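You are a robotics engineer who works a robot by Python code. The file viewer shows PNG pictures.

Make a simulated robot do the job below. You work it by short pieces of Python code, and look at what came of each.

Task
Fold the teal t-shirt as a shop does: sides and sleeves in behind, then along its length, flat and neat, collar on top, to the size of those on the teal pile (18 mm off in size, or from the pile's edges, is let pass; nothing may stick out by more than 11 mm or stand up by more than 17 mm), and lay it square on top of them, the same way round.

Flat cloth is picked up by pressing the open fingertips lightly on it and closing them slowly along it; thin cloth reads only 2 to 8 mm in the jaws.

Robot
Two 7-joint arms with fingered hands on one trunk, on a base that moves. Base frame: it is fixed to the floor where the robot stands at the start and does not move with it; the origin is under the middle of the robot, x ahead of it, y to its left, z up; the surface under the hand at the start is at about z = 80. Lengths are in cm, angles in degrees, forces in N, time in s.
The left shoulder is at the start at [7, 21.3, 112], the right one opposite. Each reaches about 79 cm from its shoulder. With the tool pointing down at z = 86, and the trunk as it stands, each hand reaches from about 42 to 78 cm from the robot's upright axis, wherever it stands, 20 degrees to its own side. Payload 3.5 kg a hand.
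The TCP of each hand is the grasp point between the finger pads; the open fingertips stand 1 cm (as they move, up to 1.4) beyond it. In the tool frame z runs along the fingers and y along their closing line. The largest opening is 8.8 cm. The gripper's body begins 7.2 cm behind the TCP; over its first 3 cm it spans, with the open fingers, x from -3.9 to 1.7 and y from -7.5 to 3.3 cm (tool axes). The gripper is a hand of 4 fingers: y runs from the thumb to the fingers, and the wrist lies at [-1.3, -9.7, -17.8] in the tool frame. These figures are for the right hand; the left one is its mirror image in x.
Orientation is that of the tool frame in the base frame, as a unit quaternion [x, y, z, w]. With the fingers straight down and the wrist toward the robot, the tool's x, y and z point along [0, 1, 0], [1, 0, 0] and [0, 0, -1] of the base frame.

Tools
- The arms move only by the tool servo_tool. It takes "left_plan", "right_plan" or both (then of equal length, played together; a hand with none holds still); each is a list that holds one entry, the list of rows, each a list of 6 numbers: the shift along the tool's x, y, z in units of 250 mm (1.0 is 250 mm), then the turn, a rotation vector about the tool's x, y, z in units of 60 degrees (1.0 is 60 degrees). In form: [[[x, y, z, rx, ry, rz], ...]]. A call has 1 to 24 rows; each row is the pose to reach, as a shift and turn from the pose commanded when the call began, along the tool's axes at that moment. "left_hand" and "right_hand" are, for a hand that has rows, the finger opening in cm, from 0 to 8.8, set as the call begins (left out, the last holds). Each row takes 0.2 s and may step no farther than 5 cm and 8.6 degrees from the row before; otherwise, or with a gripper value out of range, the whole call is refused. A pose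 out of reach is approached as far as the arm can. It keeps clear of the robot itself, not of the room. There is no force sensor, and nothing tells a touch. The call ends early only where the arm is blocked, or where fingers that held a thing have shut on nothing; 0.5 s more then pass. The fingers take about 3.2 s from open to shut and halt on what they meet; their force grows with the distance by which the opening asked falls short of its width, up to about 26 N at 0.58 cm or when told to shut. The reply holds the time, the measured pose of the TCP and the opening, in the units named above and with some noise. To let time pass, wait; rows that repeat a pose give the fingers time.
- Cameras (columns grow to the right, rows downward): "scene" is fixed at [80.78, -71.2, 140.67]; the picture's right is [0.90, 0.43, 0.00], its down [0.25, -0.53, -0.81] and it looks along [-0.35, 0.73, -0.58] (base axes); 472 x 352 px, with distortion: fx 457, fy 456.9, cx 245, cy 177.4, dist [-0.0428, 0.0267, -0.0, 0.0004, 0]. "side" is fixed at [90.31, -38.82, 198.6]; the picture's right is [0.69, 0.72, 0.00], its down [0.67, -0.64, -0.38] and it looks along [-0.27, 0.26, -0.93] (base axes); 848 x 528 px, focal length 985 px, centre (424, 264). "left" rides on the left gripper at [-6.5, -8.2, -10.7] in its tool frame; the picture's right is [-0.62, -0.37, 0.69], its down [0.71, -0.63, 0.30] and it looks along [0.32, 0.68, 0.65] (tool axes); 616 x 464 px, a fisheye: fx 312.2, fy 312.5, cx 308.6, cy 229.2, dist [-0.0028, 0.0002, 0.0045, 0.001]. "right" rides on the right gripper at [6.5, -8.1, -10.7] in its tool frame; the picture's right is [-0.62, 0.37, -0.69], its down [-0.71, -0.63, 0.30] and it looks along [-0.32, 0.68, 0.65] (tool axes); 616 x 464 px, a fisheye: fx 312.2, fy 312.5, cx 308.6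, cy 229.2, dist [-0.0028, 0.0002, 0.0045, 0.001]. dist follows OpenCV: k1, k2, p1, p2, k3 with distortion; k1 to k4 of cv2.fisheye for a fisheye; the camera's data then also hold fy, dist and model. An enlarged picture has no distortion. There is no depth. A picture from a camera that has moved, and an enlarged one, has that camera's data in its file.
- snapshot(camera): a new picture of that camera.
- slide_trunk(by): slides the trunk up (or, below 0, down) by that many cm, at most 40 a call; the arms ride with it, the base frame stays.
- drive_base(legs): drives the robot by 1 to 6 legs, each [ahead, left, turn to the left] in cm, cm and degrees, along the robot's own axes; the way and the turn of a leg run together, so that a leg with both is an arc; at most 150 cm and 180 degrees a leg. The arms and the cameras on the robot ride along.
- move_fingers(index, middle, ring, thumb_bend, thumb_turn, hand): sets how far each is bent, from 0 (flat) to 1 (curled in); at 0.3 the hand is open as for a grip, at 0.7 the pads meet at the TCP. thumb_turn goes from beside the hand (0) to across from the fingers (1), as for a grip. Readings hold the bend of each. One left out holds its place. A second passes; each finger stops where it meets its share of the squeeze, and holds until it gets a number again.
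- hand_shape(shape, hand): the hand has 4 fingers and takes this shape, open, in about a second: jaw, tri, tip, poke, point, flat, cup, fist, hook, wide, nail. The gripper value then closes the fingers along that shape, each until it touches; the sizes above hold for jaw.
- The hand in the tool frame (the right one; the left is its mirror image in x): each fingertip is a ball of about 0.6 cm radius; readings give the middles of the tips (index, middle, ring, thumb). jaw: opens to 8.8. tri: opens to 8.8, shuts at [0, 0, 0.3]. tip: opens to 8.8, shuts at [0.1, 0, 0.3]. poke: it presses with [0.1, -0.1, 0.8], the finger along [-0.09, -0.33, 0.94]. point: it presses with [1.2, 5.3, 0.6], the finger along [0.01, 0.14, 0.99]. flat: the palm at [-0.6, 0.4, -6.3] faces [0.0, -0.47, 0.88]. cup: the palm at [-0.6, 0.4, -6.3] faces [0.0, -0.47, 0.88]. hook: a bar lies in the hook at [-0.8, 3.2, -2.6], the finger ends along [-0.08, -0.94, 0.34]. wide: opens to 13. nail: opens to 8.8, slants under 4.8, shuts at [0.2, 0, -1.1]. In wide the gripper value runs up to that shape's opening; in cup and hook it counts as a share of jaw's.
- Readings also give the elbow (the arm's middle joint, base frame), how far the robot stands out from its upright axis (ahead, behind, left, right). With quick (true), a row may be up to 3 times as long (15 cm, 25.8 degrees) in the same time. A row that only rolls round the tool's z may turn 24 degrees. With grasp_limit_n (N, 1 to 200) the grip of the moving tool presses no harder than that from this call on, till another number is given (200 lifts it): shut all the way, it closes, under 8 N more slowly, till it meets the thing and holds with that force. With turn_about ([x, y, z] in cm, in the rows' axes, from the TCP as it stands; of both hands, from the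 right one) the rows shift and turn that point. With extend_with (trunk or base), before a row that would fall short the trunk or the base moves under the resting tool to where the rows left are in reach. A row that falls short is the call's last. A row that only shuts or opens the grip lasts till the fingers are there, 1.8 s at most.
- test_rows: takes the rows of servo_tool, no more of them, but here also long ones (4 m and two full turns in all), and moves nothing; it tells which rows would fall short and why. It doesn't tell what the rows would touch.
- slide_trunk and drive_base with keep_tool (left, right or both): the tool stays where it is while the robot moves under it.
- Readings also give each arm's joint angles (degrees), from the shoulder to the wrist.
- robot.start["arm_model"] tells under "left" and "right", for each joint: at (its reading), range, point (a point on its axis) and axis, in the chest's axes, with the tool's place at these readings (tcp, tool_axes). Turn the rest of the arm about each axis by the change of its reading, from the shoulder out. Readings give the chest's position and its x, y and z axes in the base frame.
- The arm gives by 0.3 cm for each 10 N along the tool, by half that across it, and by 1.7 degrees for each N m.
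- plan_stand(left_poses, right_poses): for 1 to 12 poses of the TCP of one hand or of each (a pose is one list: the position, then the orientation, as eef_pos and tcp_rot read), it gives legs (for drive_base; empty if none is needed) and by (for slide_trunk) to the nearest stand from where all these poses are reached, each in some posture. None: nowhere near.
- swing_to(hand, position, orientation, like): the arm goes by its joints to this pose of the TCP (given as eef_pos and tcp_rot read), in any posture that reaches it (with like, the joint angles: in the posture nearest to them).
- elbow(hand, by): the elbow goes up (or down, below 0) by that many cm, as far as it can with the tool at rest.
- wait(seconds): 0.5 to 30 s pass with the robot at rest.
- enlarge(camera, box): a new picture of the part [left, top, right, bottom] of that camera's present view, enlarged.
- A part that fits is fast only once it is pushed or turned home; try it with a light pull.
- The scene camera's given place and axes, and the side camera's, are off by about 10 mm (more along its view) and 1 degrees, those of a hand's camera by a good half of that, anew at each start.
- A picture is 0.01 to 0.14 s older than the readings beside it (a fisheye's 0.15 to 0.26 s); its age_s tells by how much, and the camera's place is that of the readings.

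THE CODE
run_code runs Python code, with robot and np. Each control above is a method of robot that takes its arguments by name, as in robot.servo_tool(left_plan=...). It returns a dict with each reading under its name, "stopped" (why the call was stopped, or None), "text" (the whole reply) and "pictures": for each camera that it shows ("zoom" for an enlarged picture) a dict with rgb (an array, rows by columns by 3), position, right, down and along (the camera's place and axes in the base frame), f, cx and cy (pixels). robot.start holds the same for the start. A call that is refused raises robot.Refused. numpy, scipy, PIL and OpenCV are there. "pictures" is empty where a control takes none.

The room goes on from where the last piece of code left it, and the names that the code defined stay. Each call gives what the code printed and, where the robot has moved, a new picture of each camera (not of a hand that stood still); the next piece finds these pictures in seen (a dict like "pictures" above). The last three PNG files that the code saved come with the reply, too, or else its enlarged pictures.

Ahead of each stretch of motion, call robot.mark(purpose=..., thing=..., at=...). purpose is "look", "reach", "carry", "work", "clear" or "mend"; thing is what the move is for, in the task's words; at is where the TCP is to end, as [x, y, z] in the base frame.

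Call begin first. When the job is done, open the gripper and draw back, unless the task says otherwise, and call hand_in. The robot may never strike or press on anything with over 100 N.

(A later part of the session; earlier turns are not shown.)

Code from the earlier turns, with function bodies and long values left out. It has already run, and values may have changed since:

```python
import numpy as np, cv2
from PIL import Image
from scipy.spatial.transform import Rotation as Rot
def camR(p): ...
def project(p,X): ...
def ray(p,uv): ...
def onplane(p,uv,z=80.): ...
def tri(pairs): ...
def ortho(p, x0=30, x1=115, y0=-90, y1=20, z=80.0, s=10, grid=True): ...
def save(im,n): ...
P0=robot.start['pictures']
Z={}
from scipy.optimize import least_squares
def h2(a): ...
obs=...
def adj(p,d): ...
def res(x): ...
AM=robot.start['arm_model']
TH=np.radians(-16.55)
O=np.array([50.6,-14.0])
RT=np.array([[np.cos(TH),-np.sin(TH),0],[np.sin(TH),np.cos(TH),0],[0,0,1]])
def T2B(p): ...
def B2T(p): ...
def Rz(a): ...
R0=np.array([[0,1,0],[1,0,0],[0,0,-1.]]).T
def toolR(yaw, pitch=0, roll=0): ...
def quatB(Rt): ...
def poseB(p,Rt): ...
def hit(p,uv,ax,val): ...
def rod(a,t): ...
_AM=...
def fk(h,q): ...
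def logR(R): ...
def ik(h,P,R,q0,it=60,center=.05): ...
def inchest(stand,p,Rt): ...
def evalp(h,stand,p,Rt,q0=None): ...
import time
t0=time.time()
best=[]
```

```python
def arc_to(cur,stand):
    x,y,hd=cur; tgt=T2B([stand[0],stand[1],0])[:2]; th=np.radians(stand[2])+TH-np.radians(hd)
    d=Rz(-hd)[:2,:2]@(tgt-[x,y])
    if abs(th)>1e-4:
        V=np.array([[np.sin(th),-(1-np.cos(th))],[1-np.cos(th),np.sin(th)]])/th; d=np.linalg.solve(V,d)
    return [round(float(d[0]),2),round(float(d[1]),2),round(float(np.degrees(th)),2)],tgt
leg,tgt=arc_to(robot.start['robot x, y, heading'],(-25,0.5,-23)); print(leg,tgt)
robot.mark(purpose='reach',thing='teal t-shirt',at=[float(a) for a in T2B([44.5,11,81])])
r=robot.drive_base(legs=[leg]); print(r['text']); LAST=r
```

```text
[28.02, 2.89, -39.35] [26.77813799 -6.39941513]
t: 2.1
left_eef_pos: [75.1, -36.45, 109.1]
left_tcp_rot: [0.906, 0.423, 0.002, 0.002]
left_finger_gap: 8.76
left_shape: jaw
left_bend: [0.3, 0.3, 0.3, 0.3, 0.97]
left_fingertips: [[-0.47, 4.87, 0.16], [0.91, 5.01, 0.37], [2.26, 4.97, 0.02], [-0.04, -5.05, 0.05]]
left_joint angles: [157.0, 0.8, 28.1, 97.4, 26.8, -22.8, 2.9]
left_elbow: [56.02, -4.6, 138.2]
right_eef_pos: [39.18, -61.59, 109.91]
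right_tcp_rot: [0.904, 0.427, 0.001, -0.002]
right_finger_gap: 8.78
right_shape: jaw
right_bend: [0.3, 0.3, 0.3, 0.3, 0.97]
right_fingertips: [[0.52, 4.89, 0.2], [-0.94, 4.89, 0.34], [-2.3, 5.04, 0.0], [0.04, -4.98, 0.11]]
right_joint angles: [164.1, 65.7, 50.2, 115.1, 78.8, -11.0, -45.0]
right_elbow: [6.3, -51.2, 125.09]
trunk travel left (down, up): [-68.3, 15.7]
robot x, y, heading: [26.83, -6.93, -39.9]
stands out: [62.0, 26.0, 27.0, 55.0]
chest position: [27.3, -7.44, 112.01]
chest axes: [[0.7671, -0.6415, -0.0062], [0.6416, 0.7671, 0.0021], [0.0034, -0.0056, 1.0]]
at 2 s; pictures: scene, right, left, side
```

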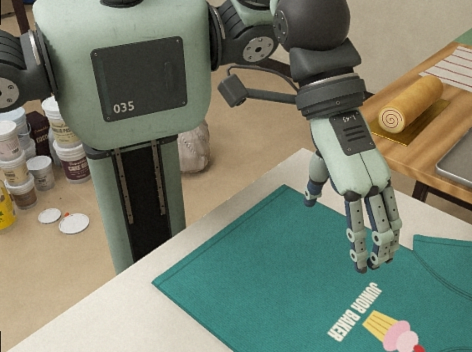

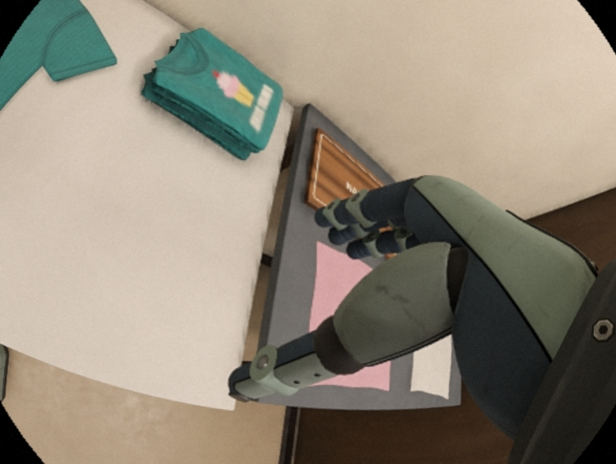

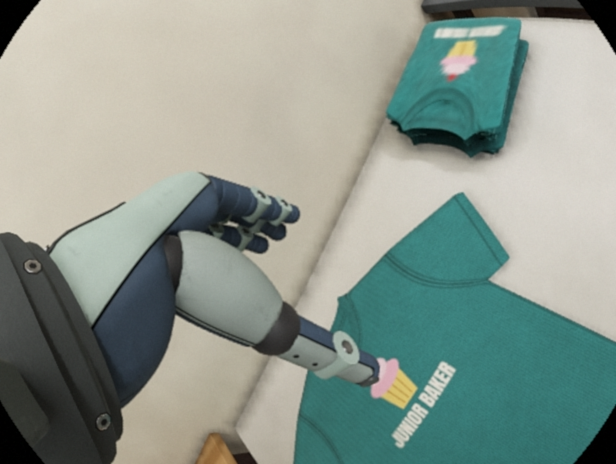

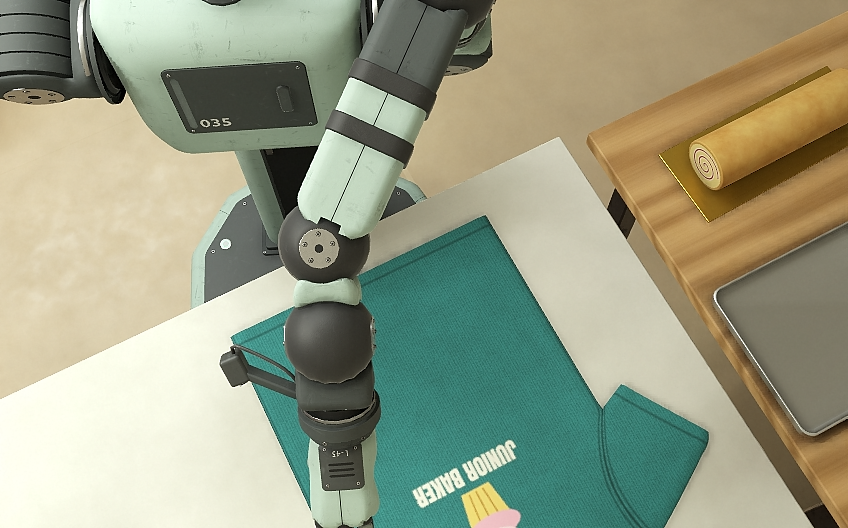

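```python
P1={k:v for k,v in seen.items()}
for name,cam,box in [('r1','right',[125,10,305,170]),('l1','left',[375,5,545,170])]:
    r=robot.enlarge(camera=cam,box=box); Z[name]=r['pictures']['zoom']; print({k:(v if k!='rgb' else v.shape) for k,v in Z[name].items()})
```

```text
{'position': array([ 37.02, -51.46, 120.68]), 'right': array([-0.108 , -0.7155,  0.6903]), 'down': array([-0.9412, -0.1501, -0.3027]), 'along': array([ 0.3201, -0.6824, -0.6572]), 'f': 749.0, 'cx': 624.5, 'cy': 752.2, 'age_s': 0.196, 'rgb': (616, 616, 3)}
{'position': array([ 64.6 , -36.12, 119.73]), 'right': array([-0.6779, -0.2405, -0.6947]), 'down': array([-0.0221,  0.9513, -0.3076]), 'along': array([ 0.7348, -0.1931, -0.6501]), 'f': 607.1, 'cx': -132.8, 'cy': 721.6, 'age_s': 0.214, 'rgb': (616, 616, 3)}
at 2 s; pictures: 012_zoom.png, 013_zoom.png
```

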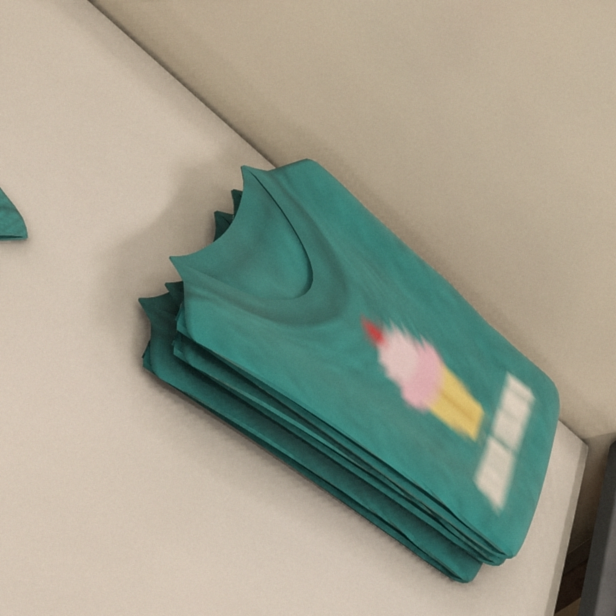

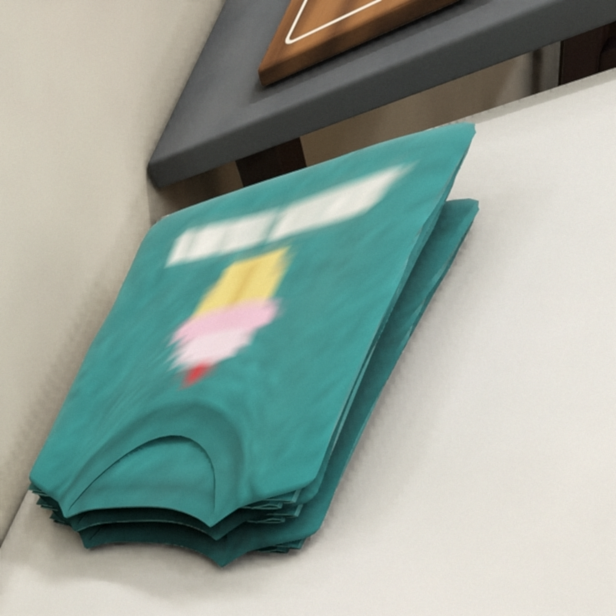

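```python
def orthoT(p,u0,u1,v0,v1,z,s=10,st=5):
    us=u1-(np.arange(int((u1-u0)*s))+.5)/s; vs=v1-(np.arange(int((v1-v0)*s))+.5)/s
    UU,VV=np.meshgrid(us,vs,indexing='ij'); P=T2B(np.stack([UU,VV,np.full_like(UU,z)],-1))
    uv=project(p,P).astype(np.float32)
    im=cv2.remap(np.ascontiguousarray(p['rgb']),uv[...,0],uv[...,1],cv2.INTER_CUBIC,borderValue=0)
    if st:
        ov=im.copy()
        for x in range(int(np.ceil(u0/st))*st,int(u1)+1,st):
            r=int((u1-x)*s); cv2.line(ov,(0,r),(im.shape[1],r),(255,255,0),1)
        for y in range(int(np.ceil(v0/st))*st,int(v1)+1,st):
            c=int((v1-y)*s); cv2.line(ov,(c,0),(c,im.shape[0]),(255,255,0),1)
        im=cv2.addWeighted(im,.75,ov,.25,0)
        for x in range(int(np.ceil(u0/st))*st,int(u1)+1,st): cv2.putText(im,str(x),(2,int((u1-x)*s)-2),0,.4,(255,0,0),1)
        for y in range(int(np.ceil(v0/st))*st,int(v1)+1,st): cv2.putText(im,str(y),(int((v1-y)*s)+2,12),0,.4,(255,0,0),1)
    return im
pile=dict(nn=((169,257),(213,526)),nf=((243,166),(68,517)),ch=((372,331),(198,373)),bn=((511,557),(474,125)),sn=((186,331),(316,484)),sf=((308,159),(31,481)))
for k,(a,b) in pile.items():
    X,e=tri([(Z['r1'],a),(Z['l1'],b)]); print(k,B2T(X).round(1),np.round(e,1))
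Image.fromarray(P1['left']['rgb']).resize((1232,928),Image.LANCZOS).save('l1.png')
Image.fromarray(P1['right']['rgb']).resize((1232,928),Image.LANCZOS).save('r1.png')
```

```text
nn [ 37.3 -34.4  86.9] [11.3 10.2]
nf [ 47.1 -34.5  87.2] [7.6 6.6]
ch [ 42.3 -44.2  87.5] [8.2 8.3]
bn [ 34.1 -57.7  86.4] [ 8.8 11.6]
sn [ 33.  -36.7  87.3] [11.4 11.1]
sf [ 51.2 -36.8  87.8] [6.9 6. ]
at 2 s; pictures: l1.png, r1.png
```

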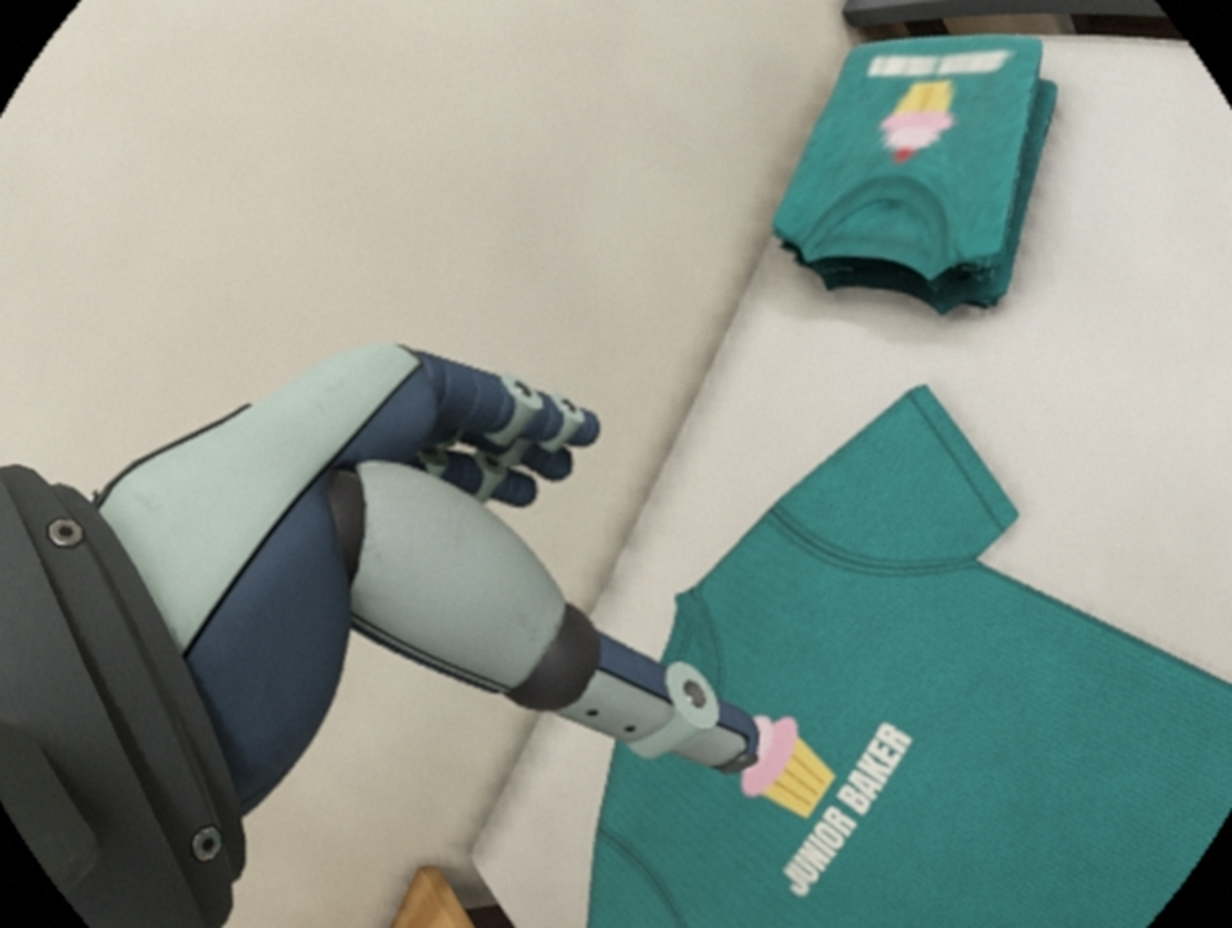

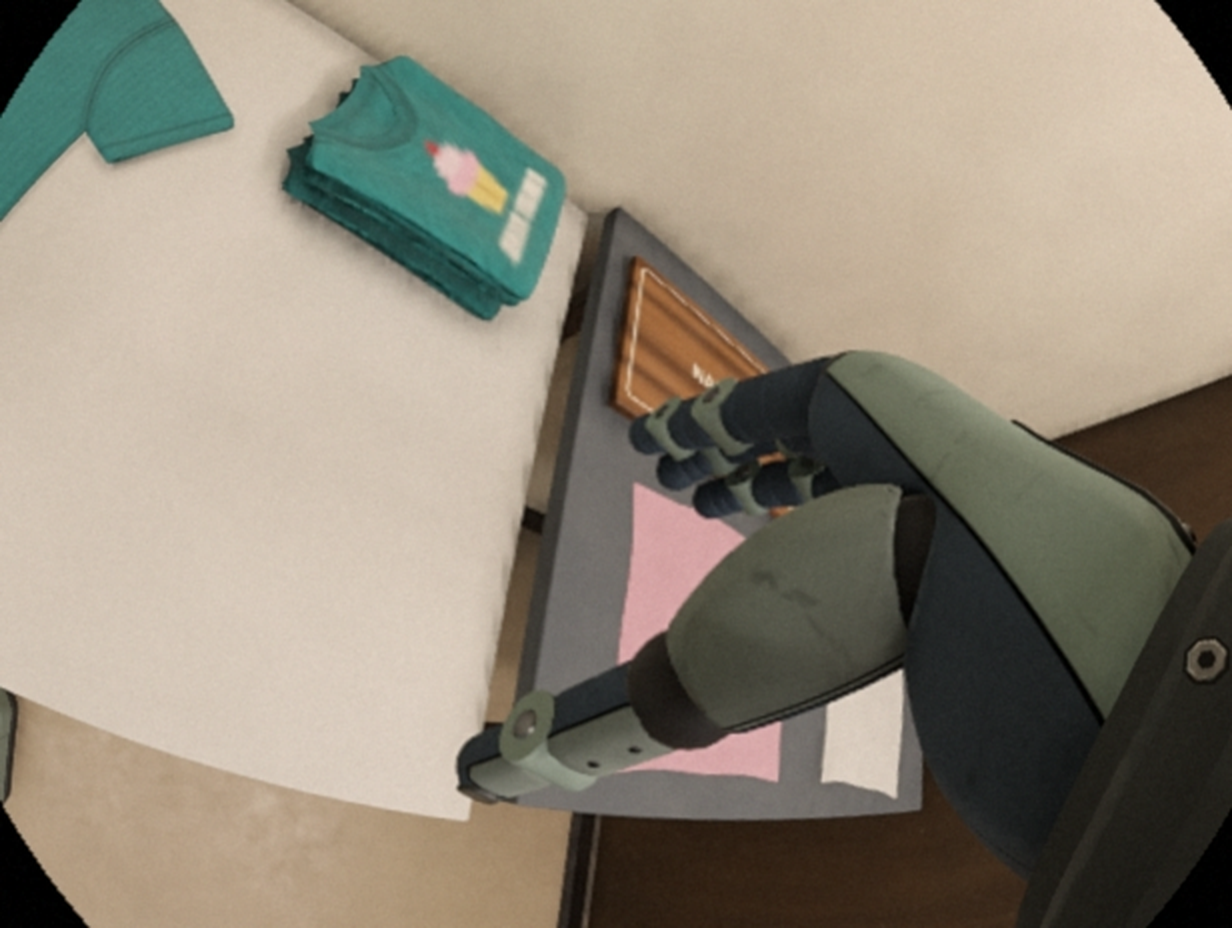

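```python
def adjc(p,d):
    q=dict(p); C=camR(p); R=Rot.from_rotvec(np.radians(d[3:])).as_matrix()
    q['position']=np.asarray(p['position'])+d[:3]@C; C2=R.T@C
    q['right'],q['down'],q['along']=C2; return q
VIEWS=[('right',P0['right'],obs['right'],.6),('left',P0['left'],obs['left'],.6),('side',P0['side'],obs['side'],.6),('scene',P0['scene'],obs['scene'],.6),
('right',P1['right'],{k:h2(v) for k,v in dict(ar=(85,131),srl=(108,164),sru=(235,125),tnr=(469,821),tfr=(589,213)).items()},.6),
('left',P1['left'],{k:h2(v) for k,v in dict(ar=(976,560),srl=(1019,516),sru=(925,383),nr=(675,594),tfl=(470,855)).items()},.6),
('right',Z['r1'],{'p'+k:v[0] for k,v in pile.items()},2.5),('left',Z['l1'],{'p'+k:v[1] for k,v in pile.items()},2.5)]
def bundle(VIEWS,zprior=(80,1.)):
    cams=['right','left','side','scene']; names=sorted({k for v in VIEWS for k in v[2]}); X0=[]
    for n in names:
        v=[v for v in VIEWS if n in v[2]][0]; X0.append(onplane(v[1],v[2][n],87 if n[0]=='p' else 80)[0])
    nv=len(VIEWS)
    def res(x):
        z=x[0]; D=x[1:25].reshape(4,6); E=x[25:25+6*nv].reshape(nv,6); X=x[25+6*nv:].reshape(-1,3); r=[(z-zprior[0])/zprior[1]]
        for i,c in enumerate(cams):
            sg=.6 if i<2 else 1; r+=list(D[i]/(.7*sg))
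        for j,(c,p,o,s) in enumerate(VIEWS):
            q=adjc(p,D[cams.index(c)]+E[j]); r+=list(E[j,:3]/(.12 if c in cams[:2] else .001))+list(E[j,3:]/(.12 if c in cams[:2] else .001))
            r+=list(((project(q,X[[names.index(n) for n in o]])-np.array(list(o.values())))/s).ravel())
        for i,n in enumerate(names):
            if n[0] not in 'pq': r.append((X[i,2]-z-(0 if n[0]=='t' else .2))/.03)
        return np.array(r)
    sol=least_squares(res,np.r_[80,np.zeros(24+6*nv),np.ravel(X0)],loss='soft_l1'); x=sol.x
    cov=np.linalg.inv(sol.jac.T@sol.jac); print('z',x[0].round(2),np.sqrt(cov[0,0]).round(2),sol.cost)
    return dict(zip(cams,x[1:25].reshape(4,6))),dict(zip(names,x[25+6*nv:].reshape(-1,3))),x[0]
CAL,FX,zt=bundle(VIEWS)
for c in CAL: print(c,CAL[c].round(2))
for n in FX: print(n,B2T(FX[n]).round(1))
def cal(c,p): return adjc(p,CAL[c])
zp=FX['pch'][2]
save(np.hstack([orthoT(cal('right',Z['r1']),26,58,-64,-28,zp,16),orthoT(cal('left',Z['l1']),26,58,-64,-28,zp,16)]),'pile.png')
```

```text
z 79.97 0.5 31.748930044242346
right [ 0.01  0.56 -0.   -0.58  0.34 -0.36]
left [ 0.33  1.01 -1.06 -0.58  0.33  0.07]
side [-0.32  0.27 -0.93 -0.23 -0.77  0.21]
scene [ 0.44  0.4  -0.55 -0.83 -0.1   0.12]
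al [29.  18.3 80.2]
ar [ 29.  -18.8  80.2]
ch [39.  -0.2 80.2]
hl [-0.6 18.1 80.2]
hr [ -0.6 -18.7  80.2]
nl [49.8  5.8 80.2]
nr [49.8 -6.1 80.2]
pbn [ 33.5 -58.5  85.2]
pch [ 42.3 -44.8  85.8]
pnf [ 47.8 -34.9  85. ]
pnn [ 37.2 -34.7  85.1]
psf [ 52.2 -37.4  85.6]
psn [ 32.6 -37.1  85.8]
sll [27.6 22.  80.2]
slu [37.7 28.1 80.2]
srl [ 27.5 -22.4  80.2]
sru [ 37.4 -28.7  80.2]
tfl [57.7 32.9 80. ]
tfr [ 57.4 -65.9  80. ]
tnl [-6.5 32.7 80. ]
tnr [ -7.3 -65.2  80. ]
at 2 s; pictures: pile.png
```

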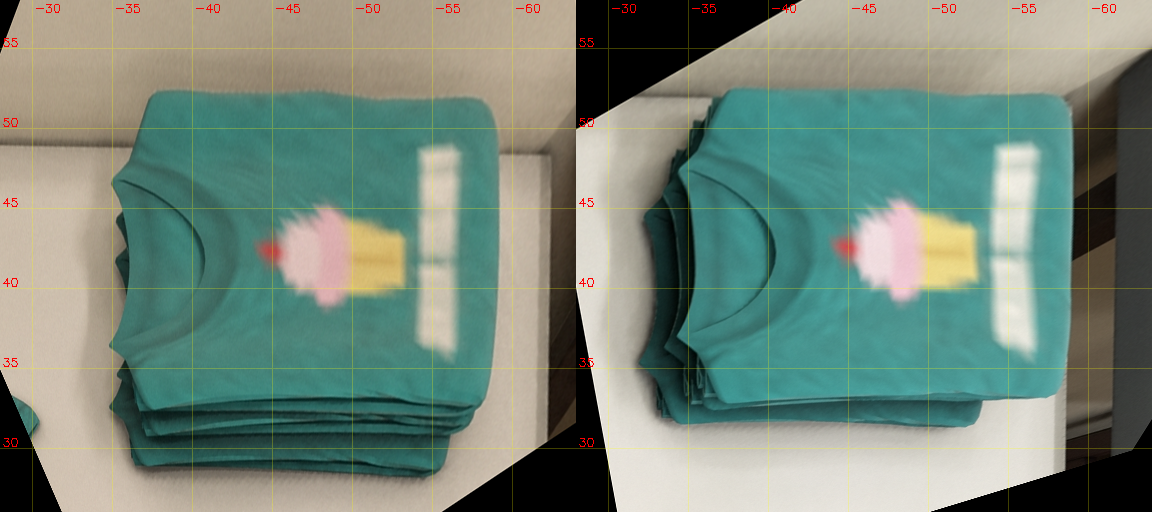

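```python
for name,cam,box in [('a','left',[290,260,390,360]),('b','scene',[135,250,215,310]),('c','side',[590,370,730,460])]:
    r=robot.enlarge(camera=cam,box=box); Z[name]=r['pictures']['zoom']
```

```text
at 2 s; pictures: 014_zoom.png, 015_zoom.png, 016_zoom.png
```

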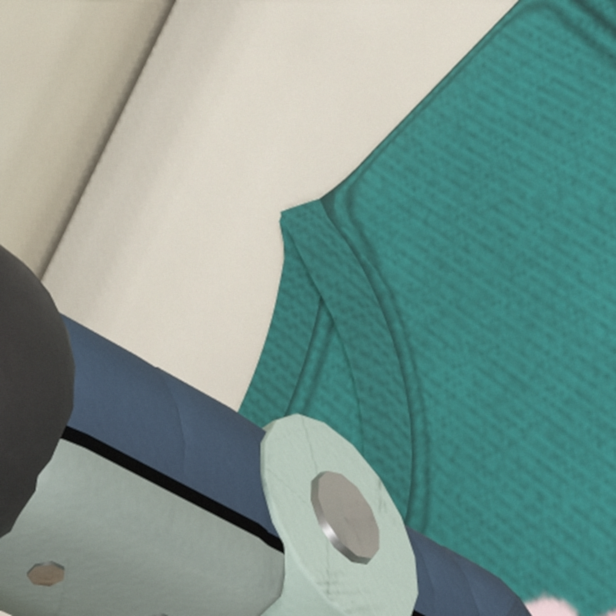

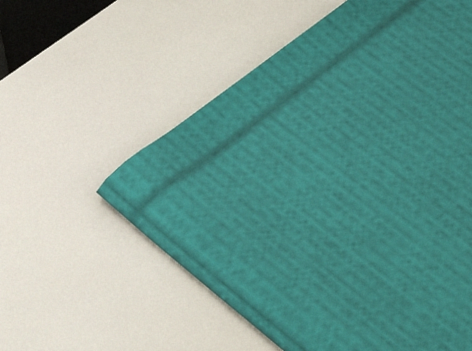

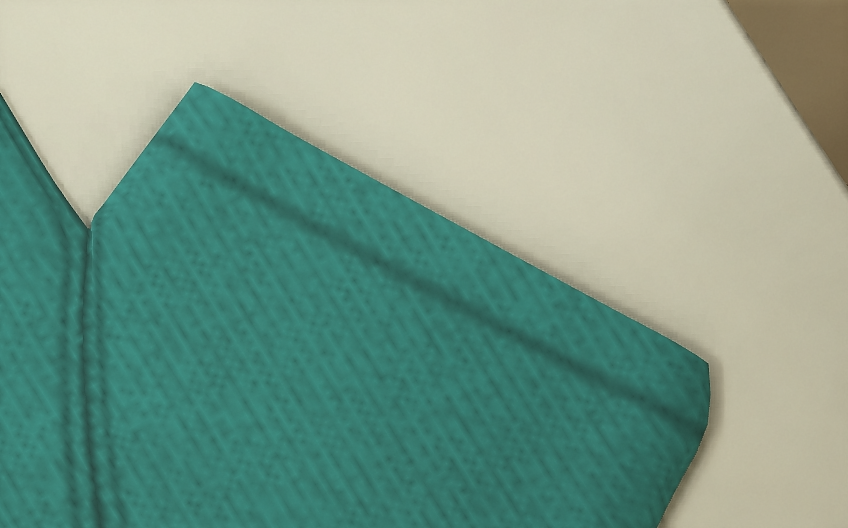

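```python
from scipy.spatial.transform import Slerp
HS=('left','right')
def meas(r,h): return B2T(np.array(r[h+'_eef_pos'])), RT.T@Rot.from_quat(r[h+'_tcp_rot']).as_matrix()
CMD={h:meas(LAST,h) for h in HS}
def rows_for(h,poses,start=None):
    p0,R0_=CMD[h] if start is None else start
    return [[float(a) for a in np.r_[R0_.T@(np.asarray(p)-p0)/25.,np.degrees(Rot.from_matrix(R0_.T@R).as_rotvec())/60.]] for p,R in poses]
def ease(n,k=1.):
    t=np.arange(1,n+1)/n; return (1-k)*t+k*(.5-.5*np.cos(np.pi*t))
def seg(a,b,n,k=.6,mid=None):
    sl=Slerp([0,1],Rot.from_matrix([a[1],b[1]])); out=[]
    for t in ease(n,k):
        t=min(t,1.); pa,pb=np.asarray(a[0],float),np.asarray(b[0],float)
        p=pa+(pb-pa)*t if mid is None else (1-t)**2*pa+2*t*(1-t)*np.asarray(mid,float)+t*t*pb
        out.append((p,sl(t).as_matrix()))
    return out
def steps(h,poses):
    pp=[CMD[h]]+list(poses)
    return max(np.linalg.norm(np.asarray(a[0])-b[0]) for a,b in zip(pp,pp[1:])),max(np.degrees(Rot.from_matrix(a[1].T@b[1]).magnitude()) for a,b in zip(pp,pp[1:]))
def test(**pl):
    r=robot.test_rows(**{h+'_plan':[rows_for(h,p)] for h,p in pl.items()}); print(r['text']); return r
def report(r,hs=HS):
    for h in hs:
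        p,R=meas(r,h); print(h,'p',p.round(2),'err',(p-CMD[h][0]).round(2),'rot err',np.degrees(Rot.from_matrix(R@CMD[h][1].T).as_rotvec()).round(1),'gap',r[h+'_finger_gap'],'bend',r[h+'_bend'],'\n   tips',r[h+'_fingertips'],'q',r[h+'_joint angles'])
def go(left=None,right=None,lh=None,rh=None,quiet=False,**kw):
    global LAST
    a=dict(kw); pl={h:p for h,p in(('left',left),('right',right)) if p is not None}
    for h,p in pl.items(): a[h+'_plan']=[rows_for(h,p)]
    if lh is not None: a['left_hand']=lh
    if rh is not None: a['right_hand']=rh
    r=robot.servo_tool(**a); LAST=r
    for h,p in pl.items(): CMD[h]=(np.asarray(p[-1][0],float),p[-1][1])
    if r['stopped']: print('STOPPED',r['stopped'])
    if not quiet: print('t',r['t'],'chest z',r['chest position'][2]); report(r,list(pl))
    return r
RL=toolR(-90); RR=toolR(90); VC=-0.25; HW=9.8; UF=44.3; UN=1.6
pts=[(VC+HW,86),(VC+HW,81),(-9,102),(VC+HW+3,81),(VC-HW,81),(10,102),(VC-HW-1,81)]
test(left=[([UF,v,z],RL) for v,z in pts],right=[([UN,v,z],RR) for v,z in pts])
print(CMD)
st=(*B2T(np.array(LAST['chest position']))[:2],-23.35,112)
for h,u,R in(('left',UF,RL),('right',UN,RR)):
    for v,z in pts:
        q,e,mg,p=evalp(h,st,[u,v,z],R); print(h,v,z,round(e,2),q.round())
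```

```text
left hand would fall short: row 7 (row 7: the arm is stretched; short by 0.8 cm and 0.0 degrees; the last pose is in reach with the trunk moved by -5.0 cm; with extend_with the robot looks for a place from which the rows are in reach)
right hand would fall short: row 1 (row 1: joint 4 at its end (1 is at the shoulder); short by 41.6 cm and 75.0 degrees; another posture of the arm reaches the last pose; with extend_with the robot looks for a place from which the rows are in reach)
left fingertips at the last pose, as now bent (base frame): [[88.0, -41.5, 81.0], [89.3, -42.0, 80.9], [90.6, -42.4, 81.2], [91.3, -32.2, 81.1]]
right fingertips at the last pose, as now bent (base frame): [[49.8, -19.9, 80.9], [51.2, -20.2, 80.8], [52.5, -20.6, 81.1], [47.4, -29.6, 81.0]]
{'left': (array([ 29.87992884, -14.54105749, 109.1       ]), array([[ 3.97069430e-01,  9.17771200e-01,  5.64738215e-03],
       [ 9.17786540e-01, -3.97073989e-01, -3.37763805e-04],
       [ 1.93243866e-03,  5.31720701e-03, -9.99983996e-01]])), 'right': (array([  2.60921824, -48.87142806, 109.91      ]), array([[ 0.38885332,  0.92129892, -0.00117796],
       [ 0.92129296, -0.38884529,  0.00431524],
       [ 0.00351758, -0.00276324, -0.99999   ]]))}
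left 9.55 86 0.0 [ 104.   41.   35.   50.   13.  -59. -107.]
left 9.55 81 0.0 [  95.   39.   36.   44.    5.  -59. -104.]
left -9 102 0.0 [112.  15.  38.  32.  19. -70. -88.]
left 12.55 81 0.0 [  95.   42.   35.   43.    4.  -61. -106.]
left -10.05 81 0.02 [ 83.  11.  38.  15.  -1. -62. -83.]
left 10 102 0.0 [ 123.   37.   30.   46.   28.  -73. -110.]
left -11.05 81 0.24 [ 83.  10.  38.  15.  -0. -61. -83.]
right 9.55 86 0.0 [102. -12.  74. 111.  32.   1. -80.]
right 9.55 81 0.0 [ 92. -12.  71. 107.  33.   6. -88.]
right -9 102 0.0 [128.  30.  78. 129.  31. -31. -81.]
right 12.55 81 0.01 [ 90. -17.  73. 102.  36.   6. -88.]
right -10.05 81 0.0 [ 103.   21.   53.  125.   21.   -4. -107.]
right 10 102 0.0 [128.  -6.  87. 111.  28. -21. -63.]
right -11.05 81 0.0 [ 104.   23.   52.  125.   21.   -5. -108.]
at 2 s; pictures: scene, side
```

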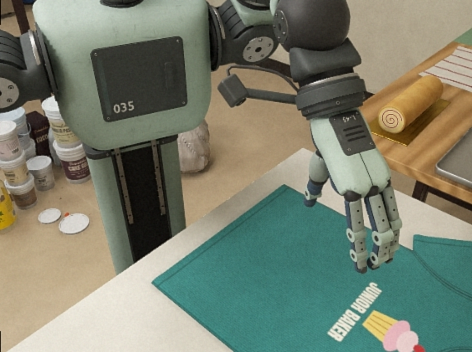

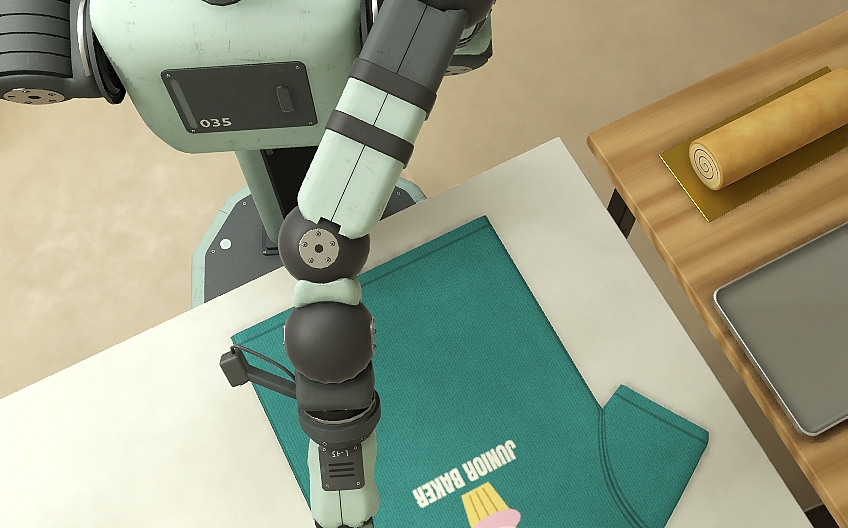

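```python
V1=VC+HW
def approach():
    return seg(CMD['left'],([UF,V1,87],RL),20,.5,mid=[42,0,103]),seg(CMD['right'],([UN,V1,87],RR),20,.5,mid=[22,-22,103])
robot.mark(purpose='reach',thing='teal t-shirt',at=[float(a) for a in T2B([UF,V1,81])])
r=robot.slide_trunk(by=-5); LAST=r
CMD={h:meas(r,h) for h in HS}
pl,pr=approach(); print(steps('left',pl),steps('right',pr))
t=test(left=pl,right=pr)
if 'short' not in t['text']:
    r=go(pl,pr,lh=4.6,rh=4.6)
```

```text
(np.float64(2.1112764140317717), np.float64(4.270037873815744)) (np.float64(3.9986464307259113), np.float64(7.236777909372029))
every row is in reach
left fingertips at the last pose, as now bent (base frame): [[93.9, -21.9, 86.8], [95.2, -22.4, 86.7], [96.6, -22.8, 87.0], [97.2, -12.5, 86.9]]
right fingertips at the last pose, as now bent (base frame): [[55.8, -0.3, 86.9], [57.2, -0.6, 86.8], [58.5, -1.0, 87.1], [53.4, -9.9, 87.0]]
t 8.5 chest z 107.04
left p [44.35  9.73 86.99] err [ 0.05  0.18 -0.01] rot err [ 0.2  0.  -0.1] gap 4.58 bend [0.49, 0.49, 0.49, 0.5, 1.0] 
   tips [[-0.48, 2.9, 0.34], [0.8, 2.86, 0.27], [2.33, 2.99, 0.0], [0.0, -3.02, 0.2]] q [114.2, 37.3, 12.1, 50.7, -24.0, -62.6, -75.0]
right p [ 1.6   9.78 87.08] err [0.   0.23 0.08] rot err [-0.   0.3 -0. ] gap 4.6 bend [0.49, 0.49, 0.49, 0.5, 1.0] 
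   tips [[0.49, 2.84, 0.41], [-0.9, 2.91, 0.36], [-2.28, 2.9, -0.01], [0.07, -3.01, 0.11]] q [120.1, -11.1, 74.1, 113.7, 21.7, -7.6, -69.0]
at 9 s; pictures: scene, right, left, side
```

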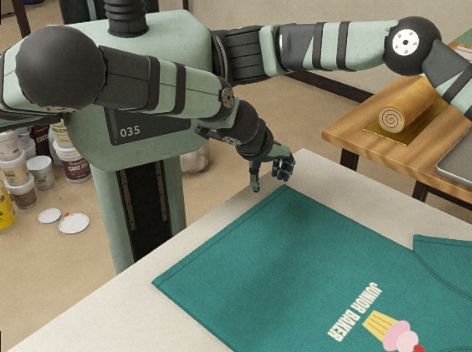

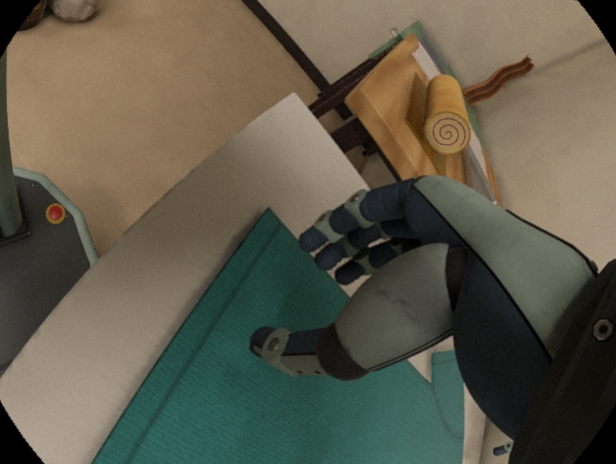

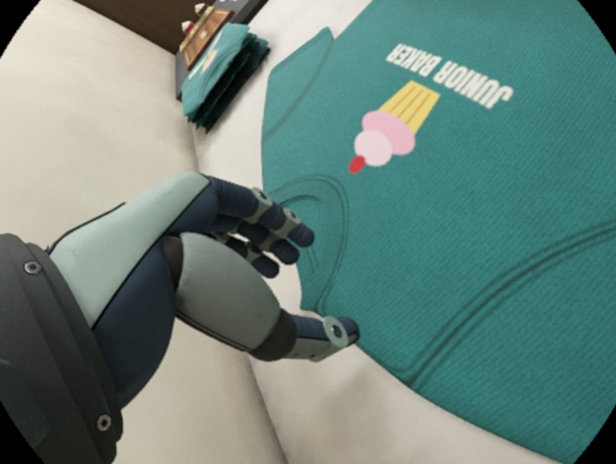

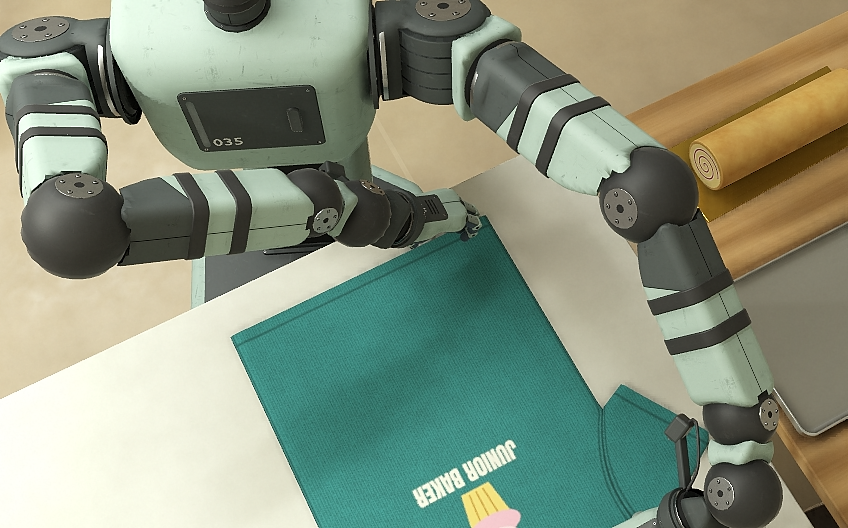

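```python
P2=dict(seen); R2=LAST
def tipsB(r,h):
    R=Rot.from_quat(r[h+'_tcp_rot']).as_matrix(); return np.array(r[h+'_eef_pos'])+np.array(r[h+'_fingertips'])@R.T
def draw(p,pts,rad=None,col=(255,0,0)):
    im=np.ascontiguousarray(p['rgb']).copy()
    for X in pts:
        uv=project(p,X); rr=3 if rad is None else int(round(np.linalg.norm(project(p,X+rad*np.asarray(p['right']))-uv)))
        cv2.circle(im,(int(round(uv[0])),int(round(uv[1]))),max(rr,1),col,1)
    return im
Z['r2']=robot.enlarge(camera='right',box=[210,170,410,370])['pictures']['zoom']
Z['l2']=robot.enlarge(camera='left',box=[210,140,420,350])['pictures']['zoom']
ims=[]
for h,k in(('right','r2'),('left','l2')):
    q=cal(h,Z[k]); q['rgb']=draw(q,tipsB(R2,h),.6); q['rgb']=draw(q,[FX[n] for n in('hl','ch','nl','nr')],None,(255,255,0)); ims.append(q['rgb'])
save(np.hstack(ims),'chk.png')
```

```text
at 9 s; pictures: chk.png
```

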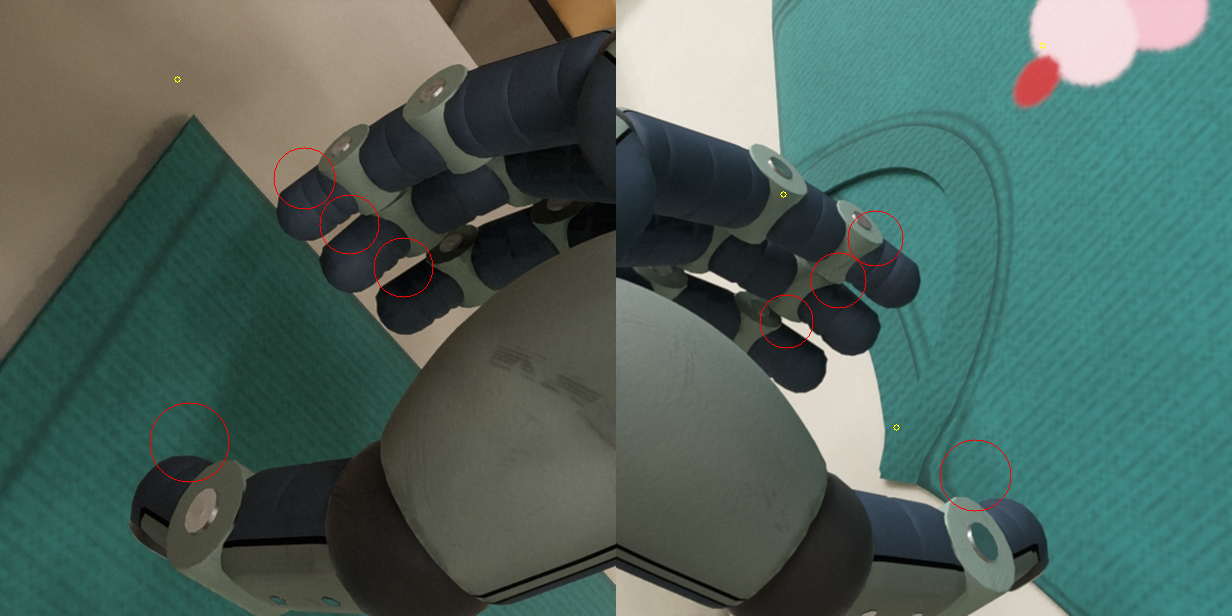

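```python
KNOWN=[('right',Z['r2'],tipsB(R2,'right'),[(305,212),(349,263),(405,307),(170,495)],3.),('left',Z['l2'],tipsB(R2,'left'),[(275,280),(235,326),(182,365),(395,536)],3.)]
VIEWS+= [('right',Z['r2'],dict(hl=(193,115)),2),('right',P2['right'],dict(tnl=(293.5,92.5)),.6),('left',Z['l2'],dict(ch=(421,81),nl=(265,478)),2),('left',P2['left'],dict(sru=(327,26.5)),1.)]
def bundle(VIEWS,KNOWN,zprior=(80,1.),sp=.25):
    cams=['right','left','side','scene']; names=sorted({k for v in VIEWS for k in v[2]}); X0=[]
    for n in names:
        v=[v for v in VIEWS if n in v[2]][0]; X0.append(onplane(v[1],v[2][n],86 if n[0]=='p' else 80)[0])
    keys=[]; vi=[]
    for c,p,o,s in VIEWS:
        k=(c,)+tuple(np.round(p['position'],0))
        if k not in keys: keys.append(k)
        vi.append(keys.index(k))
    nv=len(keys)
    def res(x):
        z=x[0]; D=x[1:25].reshape(4,6); E=x[25:25+6*nv].reshape(nv,6); X=x[25+6*nv:].reshape(-1,3); r=[(z-zprior[0])/zprior[1]]
        for i,c in enumerate(cams):
            sg=.6 if i<2 else 1; r+=list(D[i]/(.7*sg))
        for j,k in enumerate(keys):
            hc=k[0] in cams[:2]; r+=list(E[j,:3]/(sp if hc else .001))+list(E[j,3:]/(.3 if hc else .001))
        for j,(c,p,o,s) in enumerate(VIEWS):
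            q=adjc(p,D[cams.index(c)]+E[vi[j]])
            r+=list(((project(q,X[[names.index(n) for n in o]])-np.array(list(o.values())))/s).ravel())
        for c,p,XX,uv,s in KNOWN: r+=list(((project(adjc(p,D[cams.index(c)]),XX)-np.array(uv))/s).ravel())
        for i,n in enumerate(names):
            if n[0] not in 'pq': r.append((X[i,2]-z-(0 if n[0]=='t' else .25))/.05)
        return np.array(r)
    sol=least_squares(res,np.r_[80,np.zeros(24+6*nv),np.ravel(X0)],loss='soft_l1'); x=sol.x
    cov=np.linalg.inv(sol.jac.T@sol.jac); print('z',x[0].round(2),np.sqrt(cov[0,0]).round(2),sol.cost)
    for j,k in enumerate(keys):
        if k[0] in cams[:2]: print([k[0]]+[float(a) for a in k[1:]],x[25+6*j:31+6*j].round(2))
    return dict(zip(cams,x[1:25].reshape(4,6))),dict(zip(names,x[25+6*nv:].reshape(-1,3))),x[0]
CAL,FX,zt=bundle(VIEWS,KNOWN)
for c in CAL: print(c,CAL[c].round(2))
print({n:B2T(FX[n]).round(1).tolist() for n in FX})
save(np.hstack([orthoT(cal('right',P2['right']),-10,16,0,24,zt+.3,20),orthoT(cal('left',P2['left']),28,54,-10,24,zt+.3,20)]),'chk.png')
```

```text
z 80.29 0.28 132.10717664663485
['right', 36.0, -28.0, 121.0] [ 0.28  0.15  0.07 -0.26  0.36  0.11]
['left', 48.0, 2.0, 120.0] [ 0.03  0.26 -0.08  0.18  0.14  0.17]
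['right', 37.0, -51.0, 121.0] [-0.23 -0.07  0.04 -0.08 -0.24 -0.2 ]
['left', 65.0, -36.0, 120.0] [-0.03  0.42 -0.3  -1.4  -0.01  0.02]
['right', 46.0, -11.0, 98.0] [ 0.22  0.06 -0.   -0.07  0.34  0.29]
['left', 92.0, -8.0, 98.0] [ 0.11 -0.08  0.2  -0.25 -0.12 -0.64]
right [ 0.13 -0.06  0.46 -0.42  0.07 -0.15]
left [-0.02  0.22 -0.46 -0.32  0.27  0.14]
side [-0.27  0.37 -0.96 -0.38 -0.57  0.43]
scene [ 0.84  0.32 -0.7  -0.86  0.1   0.25]
{'al': [29.7, 18.4, 80.5], 'ar': [29.4, -18.6, 80.5], 'ch': [39.6, -0.2, 80.6], 'hl': [0.3, 18.2, 80.5], 'hr': [0.1, -18.4, 80.5], 'nl': [50.5, 5.8, 80.5], 'nr': [50.2, -6.1, 80.5], 'pbn': [34.4, -58.0, 84.8], 'pch': [43.0, -44.3, 85.5], 'pnf': [48.5, -34.3, 84.7], 'pnn': [37.8, -34.2, 84.9], 'psf': [53.0, -36.8, 85.2], 'psn': [33.2, -36.6, 85.7], 'sll': [28.3, 22.0, 80.6], 'slu': [38.4, 28.1, 80.5], 'srl': [27.9, -22.2, 80.5], 'sru': [37.7, -28.4, 80.6], 'tfl': [58.4, 32.8, 80.3], 'tfr': [57.1, -65.0, 80.3], 'tnl': [-5.6, 32.8, 80.3], 'tnr': [-6.4, -64.5, 80.3]}
at 9 s; pictures: chk.png
```

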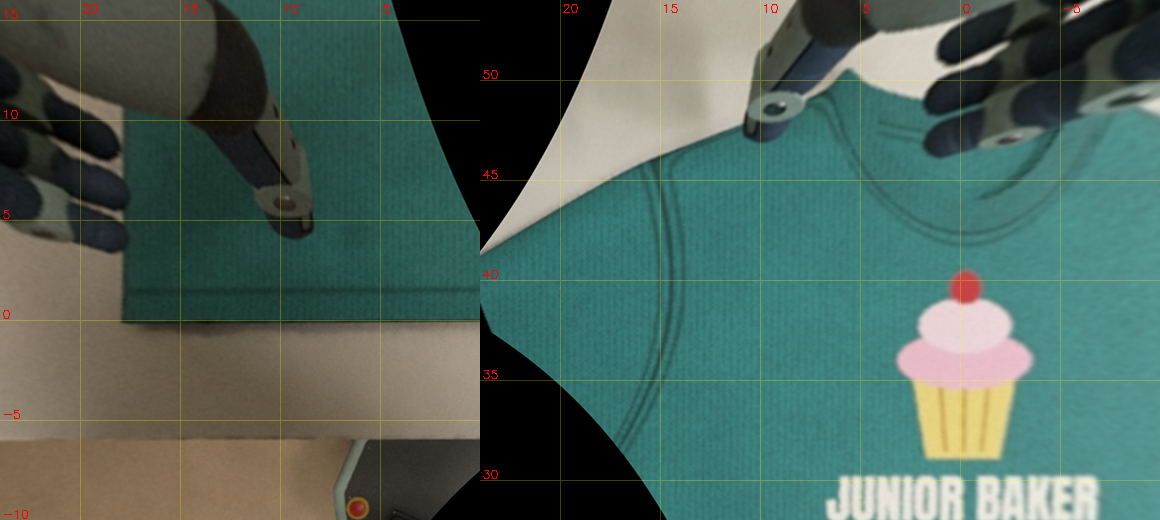

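```python
UF=44.9; UN=1.9; VF=9.6; VN=9.45
RL=toolR(-90,0,-1.0); RR=toolR(90,0,1.5)
print('thumb lower?', (RL@[0,-3,0])[2], (RR@[0,-3,0])[2])
r=go(seg(CMD['left'],([UF,VF,82.3],RL),5),seg(CMD['right'],([UN,VN,82.3],RR),5))
for z in (81.9,81.5):
    r=go([([UF,VF,z],RL)],[([UN,VN,z],RR)])
```

```text
thumb lower? -0.052357219311850535 -0.07853084492361946
t 10.2 chest z 107.04
left p [44.89  9.75 82.31] err [-0.01  0.15  0.01] rot err [-0.  -0.  -0.1] gap 4.58 bend [0.49, 0.49, 0.49, 0.5, 1.0] 
   tips [[-0.48, 2.9, 0.34], [0.8, 2.86, 0.27], [2.33, 2.99, 0.0], [0.0, -3.02, 0.2]] q [104.3, 37.9, 17.6, 44.3, -25.2, -61.9, -76.8]
right p [ 1.9   9.68 82.47] err [0.   0.23 0.17] rot err [-0.2 -0.  -0. ] gap 4.6 bend [0.49, 0.49, 0.49, 0.5, 1.0] 
   tips [[0.49, 2.84, 0.41], [-0.9, 2.91, 0.36], [-2.28, 2.9, -0.01], [0.07, -3.01, 0.11]] q [114.1, -13.3, 67.4, 112.8, 17.9, -1.8, -74.3]
t 11.3 chest z 107.04
left p [44.9   9.71 81.91] err [0.   0.11 0.01] rot err [-0.  -0.  -0.1] gap 4.58 bend [0.49, 0.49, 0.49, 0.5, 1.0] 
   tips [[-0.48, 2.9, 0.34], [0.8, 2.86, 0.27], [2.33, 2.99, 0.0], [0.0, -3.02, 0.2]] q [103.6, 37.8, 17.9, 44.0, -25.2, -61.8, -76.9]
right p [ 1.91  9.63 81.99] err [0.01 0.18 0.09] rot err [-0.2 -0.   0.1] gap 4.6 bend [0.49, 0.49, 0.49, 0.5, 1.0] 
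   tips [[0.49, 2.84, 0.41], [-0.9, 2.91, 0.36], [-2.28, 2.9, -0.01], [0.07, -3.01, 0.11]] q [113.6, -13.5, 66.7, 112.5, 17.6, -1.4, -74.8]
t 12.0 chest z 106.97
left p [44.9   9.71 81.54] err [0.   0.11 0.04] rot err [-0.  -0.  -0.2] gap 4.58 bend [0.49, 0.49, 0.49, 0.5, 1.0] 
   tips [[-0.48, 2.9, 0.34], [0.8, 2.86, 0.27], [2.33, 2.99, 0.0], [0.0, -3.02, 0.2]] q [103.0, 37.8, 18.1, 43.7, -25.2, -61.6, -77.1]
right p [ 1.82  9.6  81.63] err [-0.08  0.15  0.13] rot err [-0.2 -0.  -0. ] gap 4.6 bend [0.49, 0.49, 0.49, 0.5, 1.0] 
   tips [[0.49, 2.84, 0.41], [-0.9, 2.91, 0.36], [-2.28, 2.9, -0.01], [0.07, -3.01, 0.11]] q [112.1, -13.2, 67.2, 112.6, 18.9, -0.8, -75.6]
at 12 s; pictures: scene, right, left, side
```

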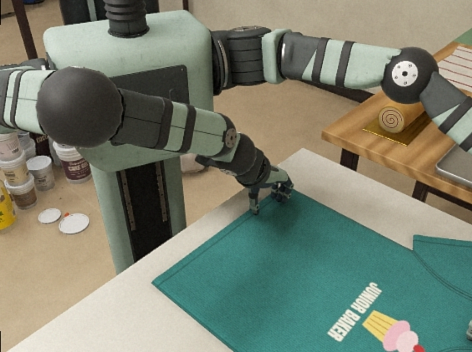

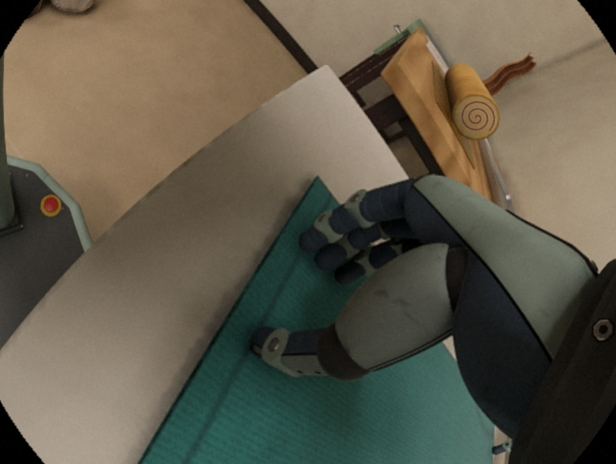

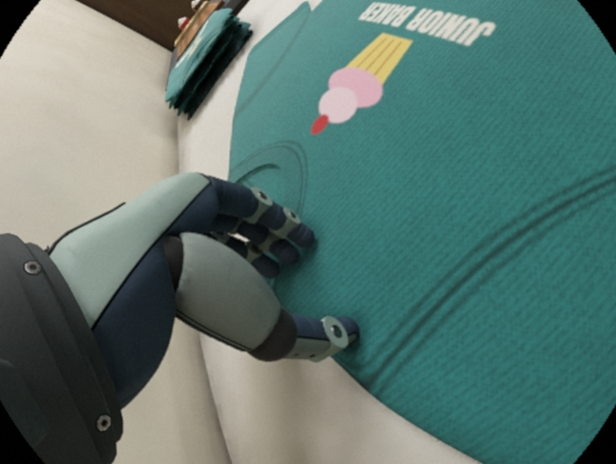

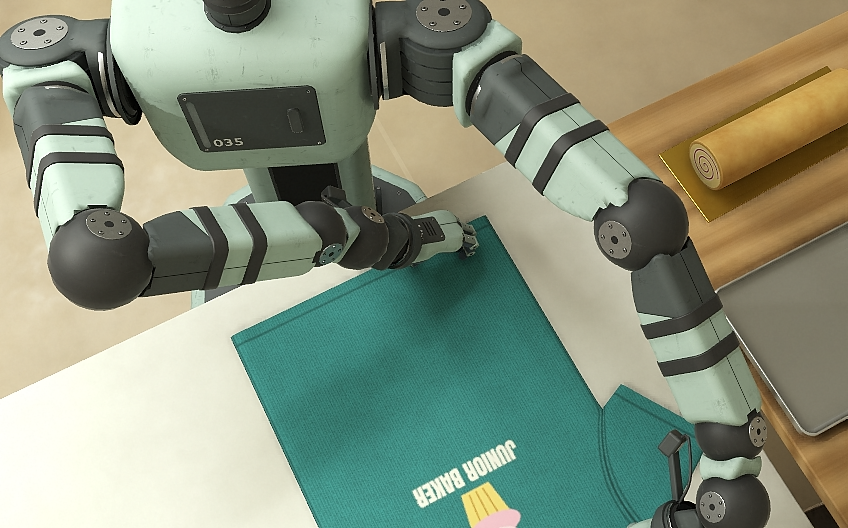

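```python
P3=dict(seen)
def planez(h,pa,pb,box,zs=np.arange(79,82.01,.1)):
    out=[]
    for z in zs:
        a=orthoT(cal(h,pa),*box,z,10,0).astype(np.float32).mean(2); b=orthoT(cal(h,pb),*box,z,10,0).astype(np.float32).mean(2)
        a=cv2.GaussianBlur(a,(0,0),1)-cv2.GaussianBlur(a,(0,0),6); b=cv2.GaussianBlur(b,(0,0),1)-cv2.GaussianBlur(b,(0,0),6)
        m=cv2.matchTemplate(a,b[3:-3,3:-3],cv2.TM_CCOEFF_NORMED); i=np.unravel_index(m.argmax(),m.shape)
        out.append((round(z,1),round(float(m[3,3]),3),round(float(m.max()),3),int(i[0]-3),int(i[1]-3)))
    return sorted(out,key=lambda a:-a[1])[:3]
print(planez('left',P2['left'],P3['left'],(28,42,-6,18)))
print(planez('left',P2['left'],P3['left'],(34,43,8,20)))
print(planez('right',P2['right'],P3['right'],(-7,3,0,6)))
print(planez('right',P2['right'],P3['right'],(-7,1.0,10,20)))
print(tri([(cal('right',P2['right']),(268.5,207)),(cal('right',P3['right']),(317.5,176))]))
robot.enlarge(camera='right',box=[220,160,400,380]); robot.enlarge(camera='scene',box=[230,160,320,230]);
```

```text
[(np.float64(80.4), 0.765, 0.829, -1, 0), (np.float64(80.5), 0.751, 0.825, -1, 1), (np.float64(80.3), 0.749, 0.831, -2, 0)]
[(np.float64(80.6), 0.38, 0.435, -2, 0), (np.float64(80.7), 0.38, 0.429, -2, 0), (np.float64(80.8), 0.371, 0.416, -2, 0)]
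[(np.float64(80.3), 0.703, 0.777, 1, -2), (np.float64(80.4), 0.702, 0.769, 1, -2), (np.float64(80.5), 0.699, 0.76, 1, -2)]
[(np.float64(80.8), 0.828, 0.885, 1, -1), (np.float64(80.7), 0.827, 0.889, 1, 0), (np.float64(80.9), 0.822, 0.88, 1, -1)]
(array([55.64089319,  3.18418992, 80.589433  ]), [0.6415350624681305, 0.7436803264146183])
at 12 s; pictures: 029_zoom.png, 030_zoom.png
```

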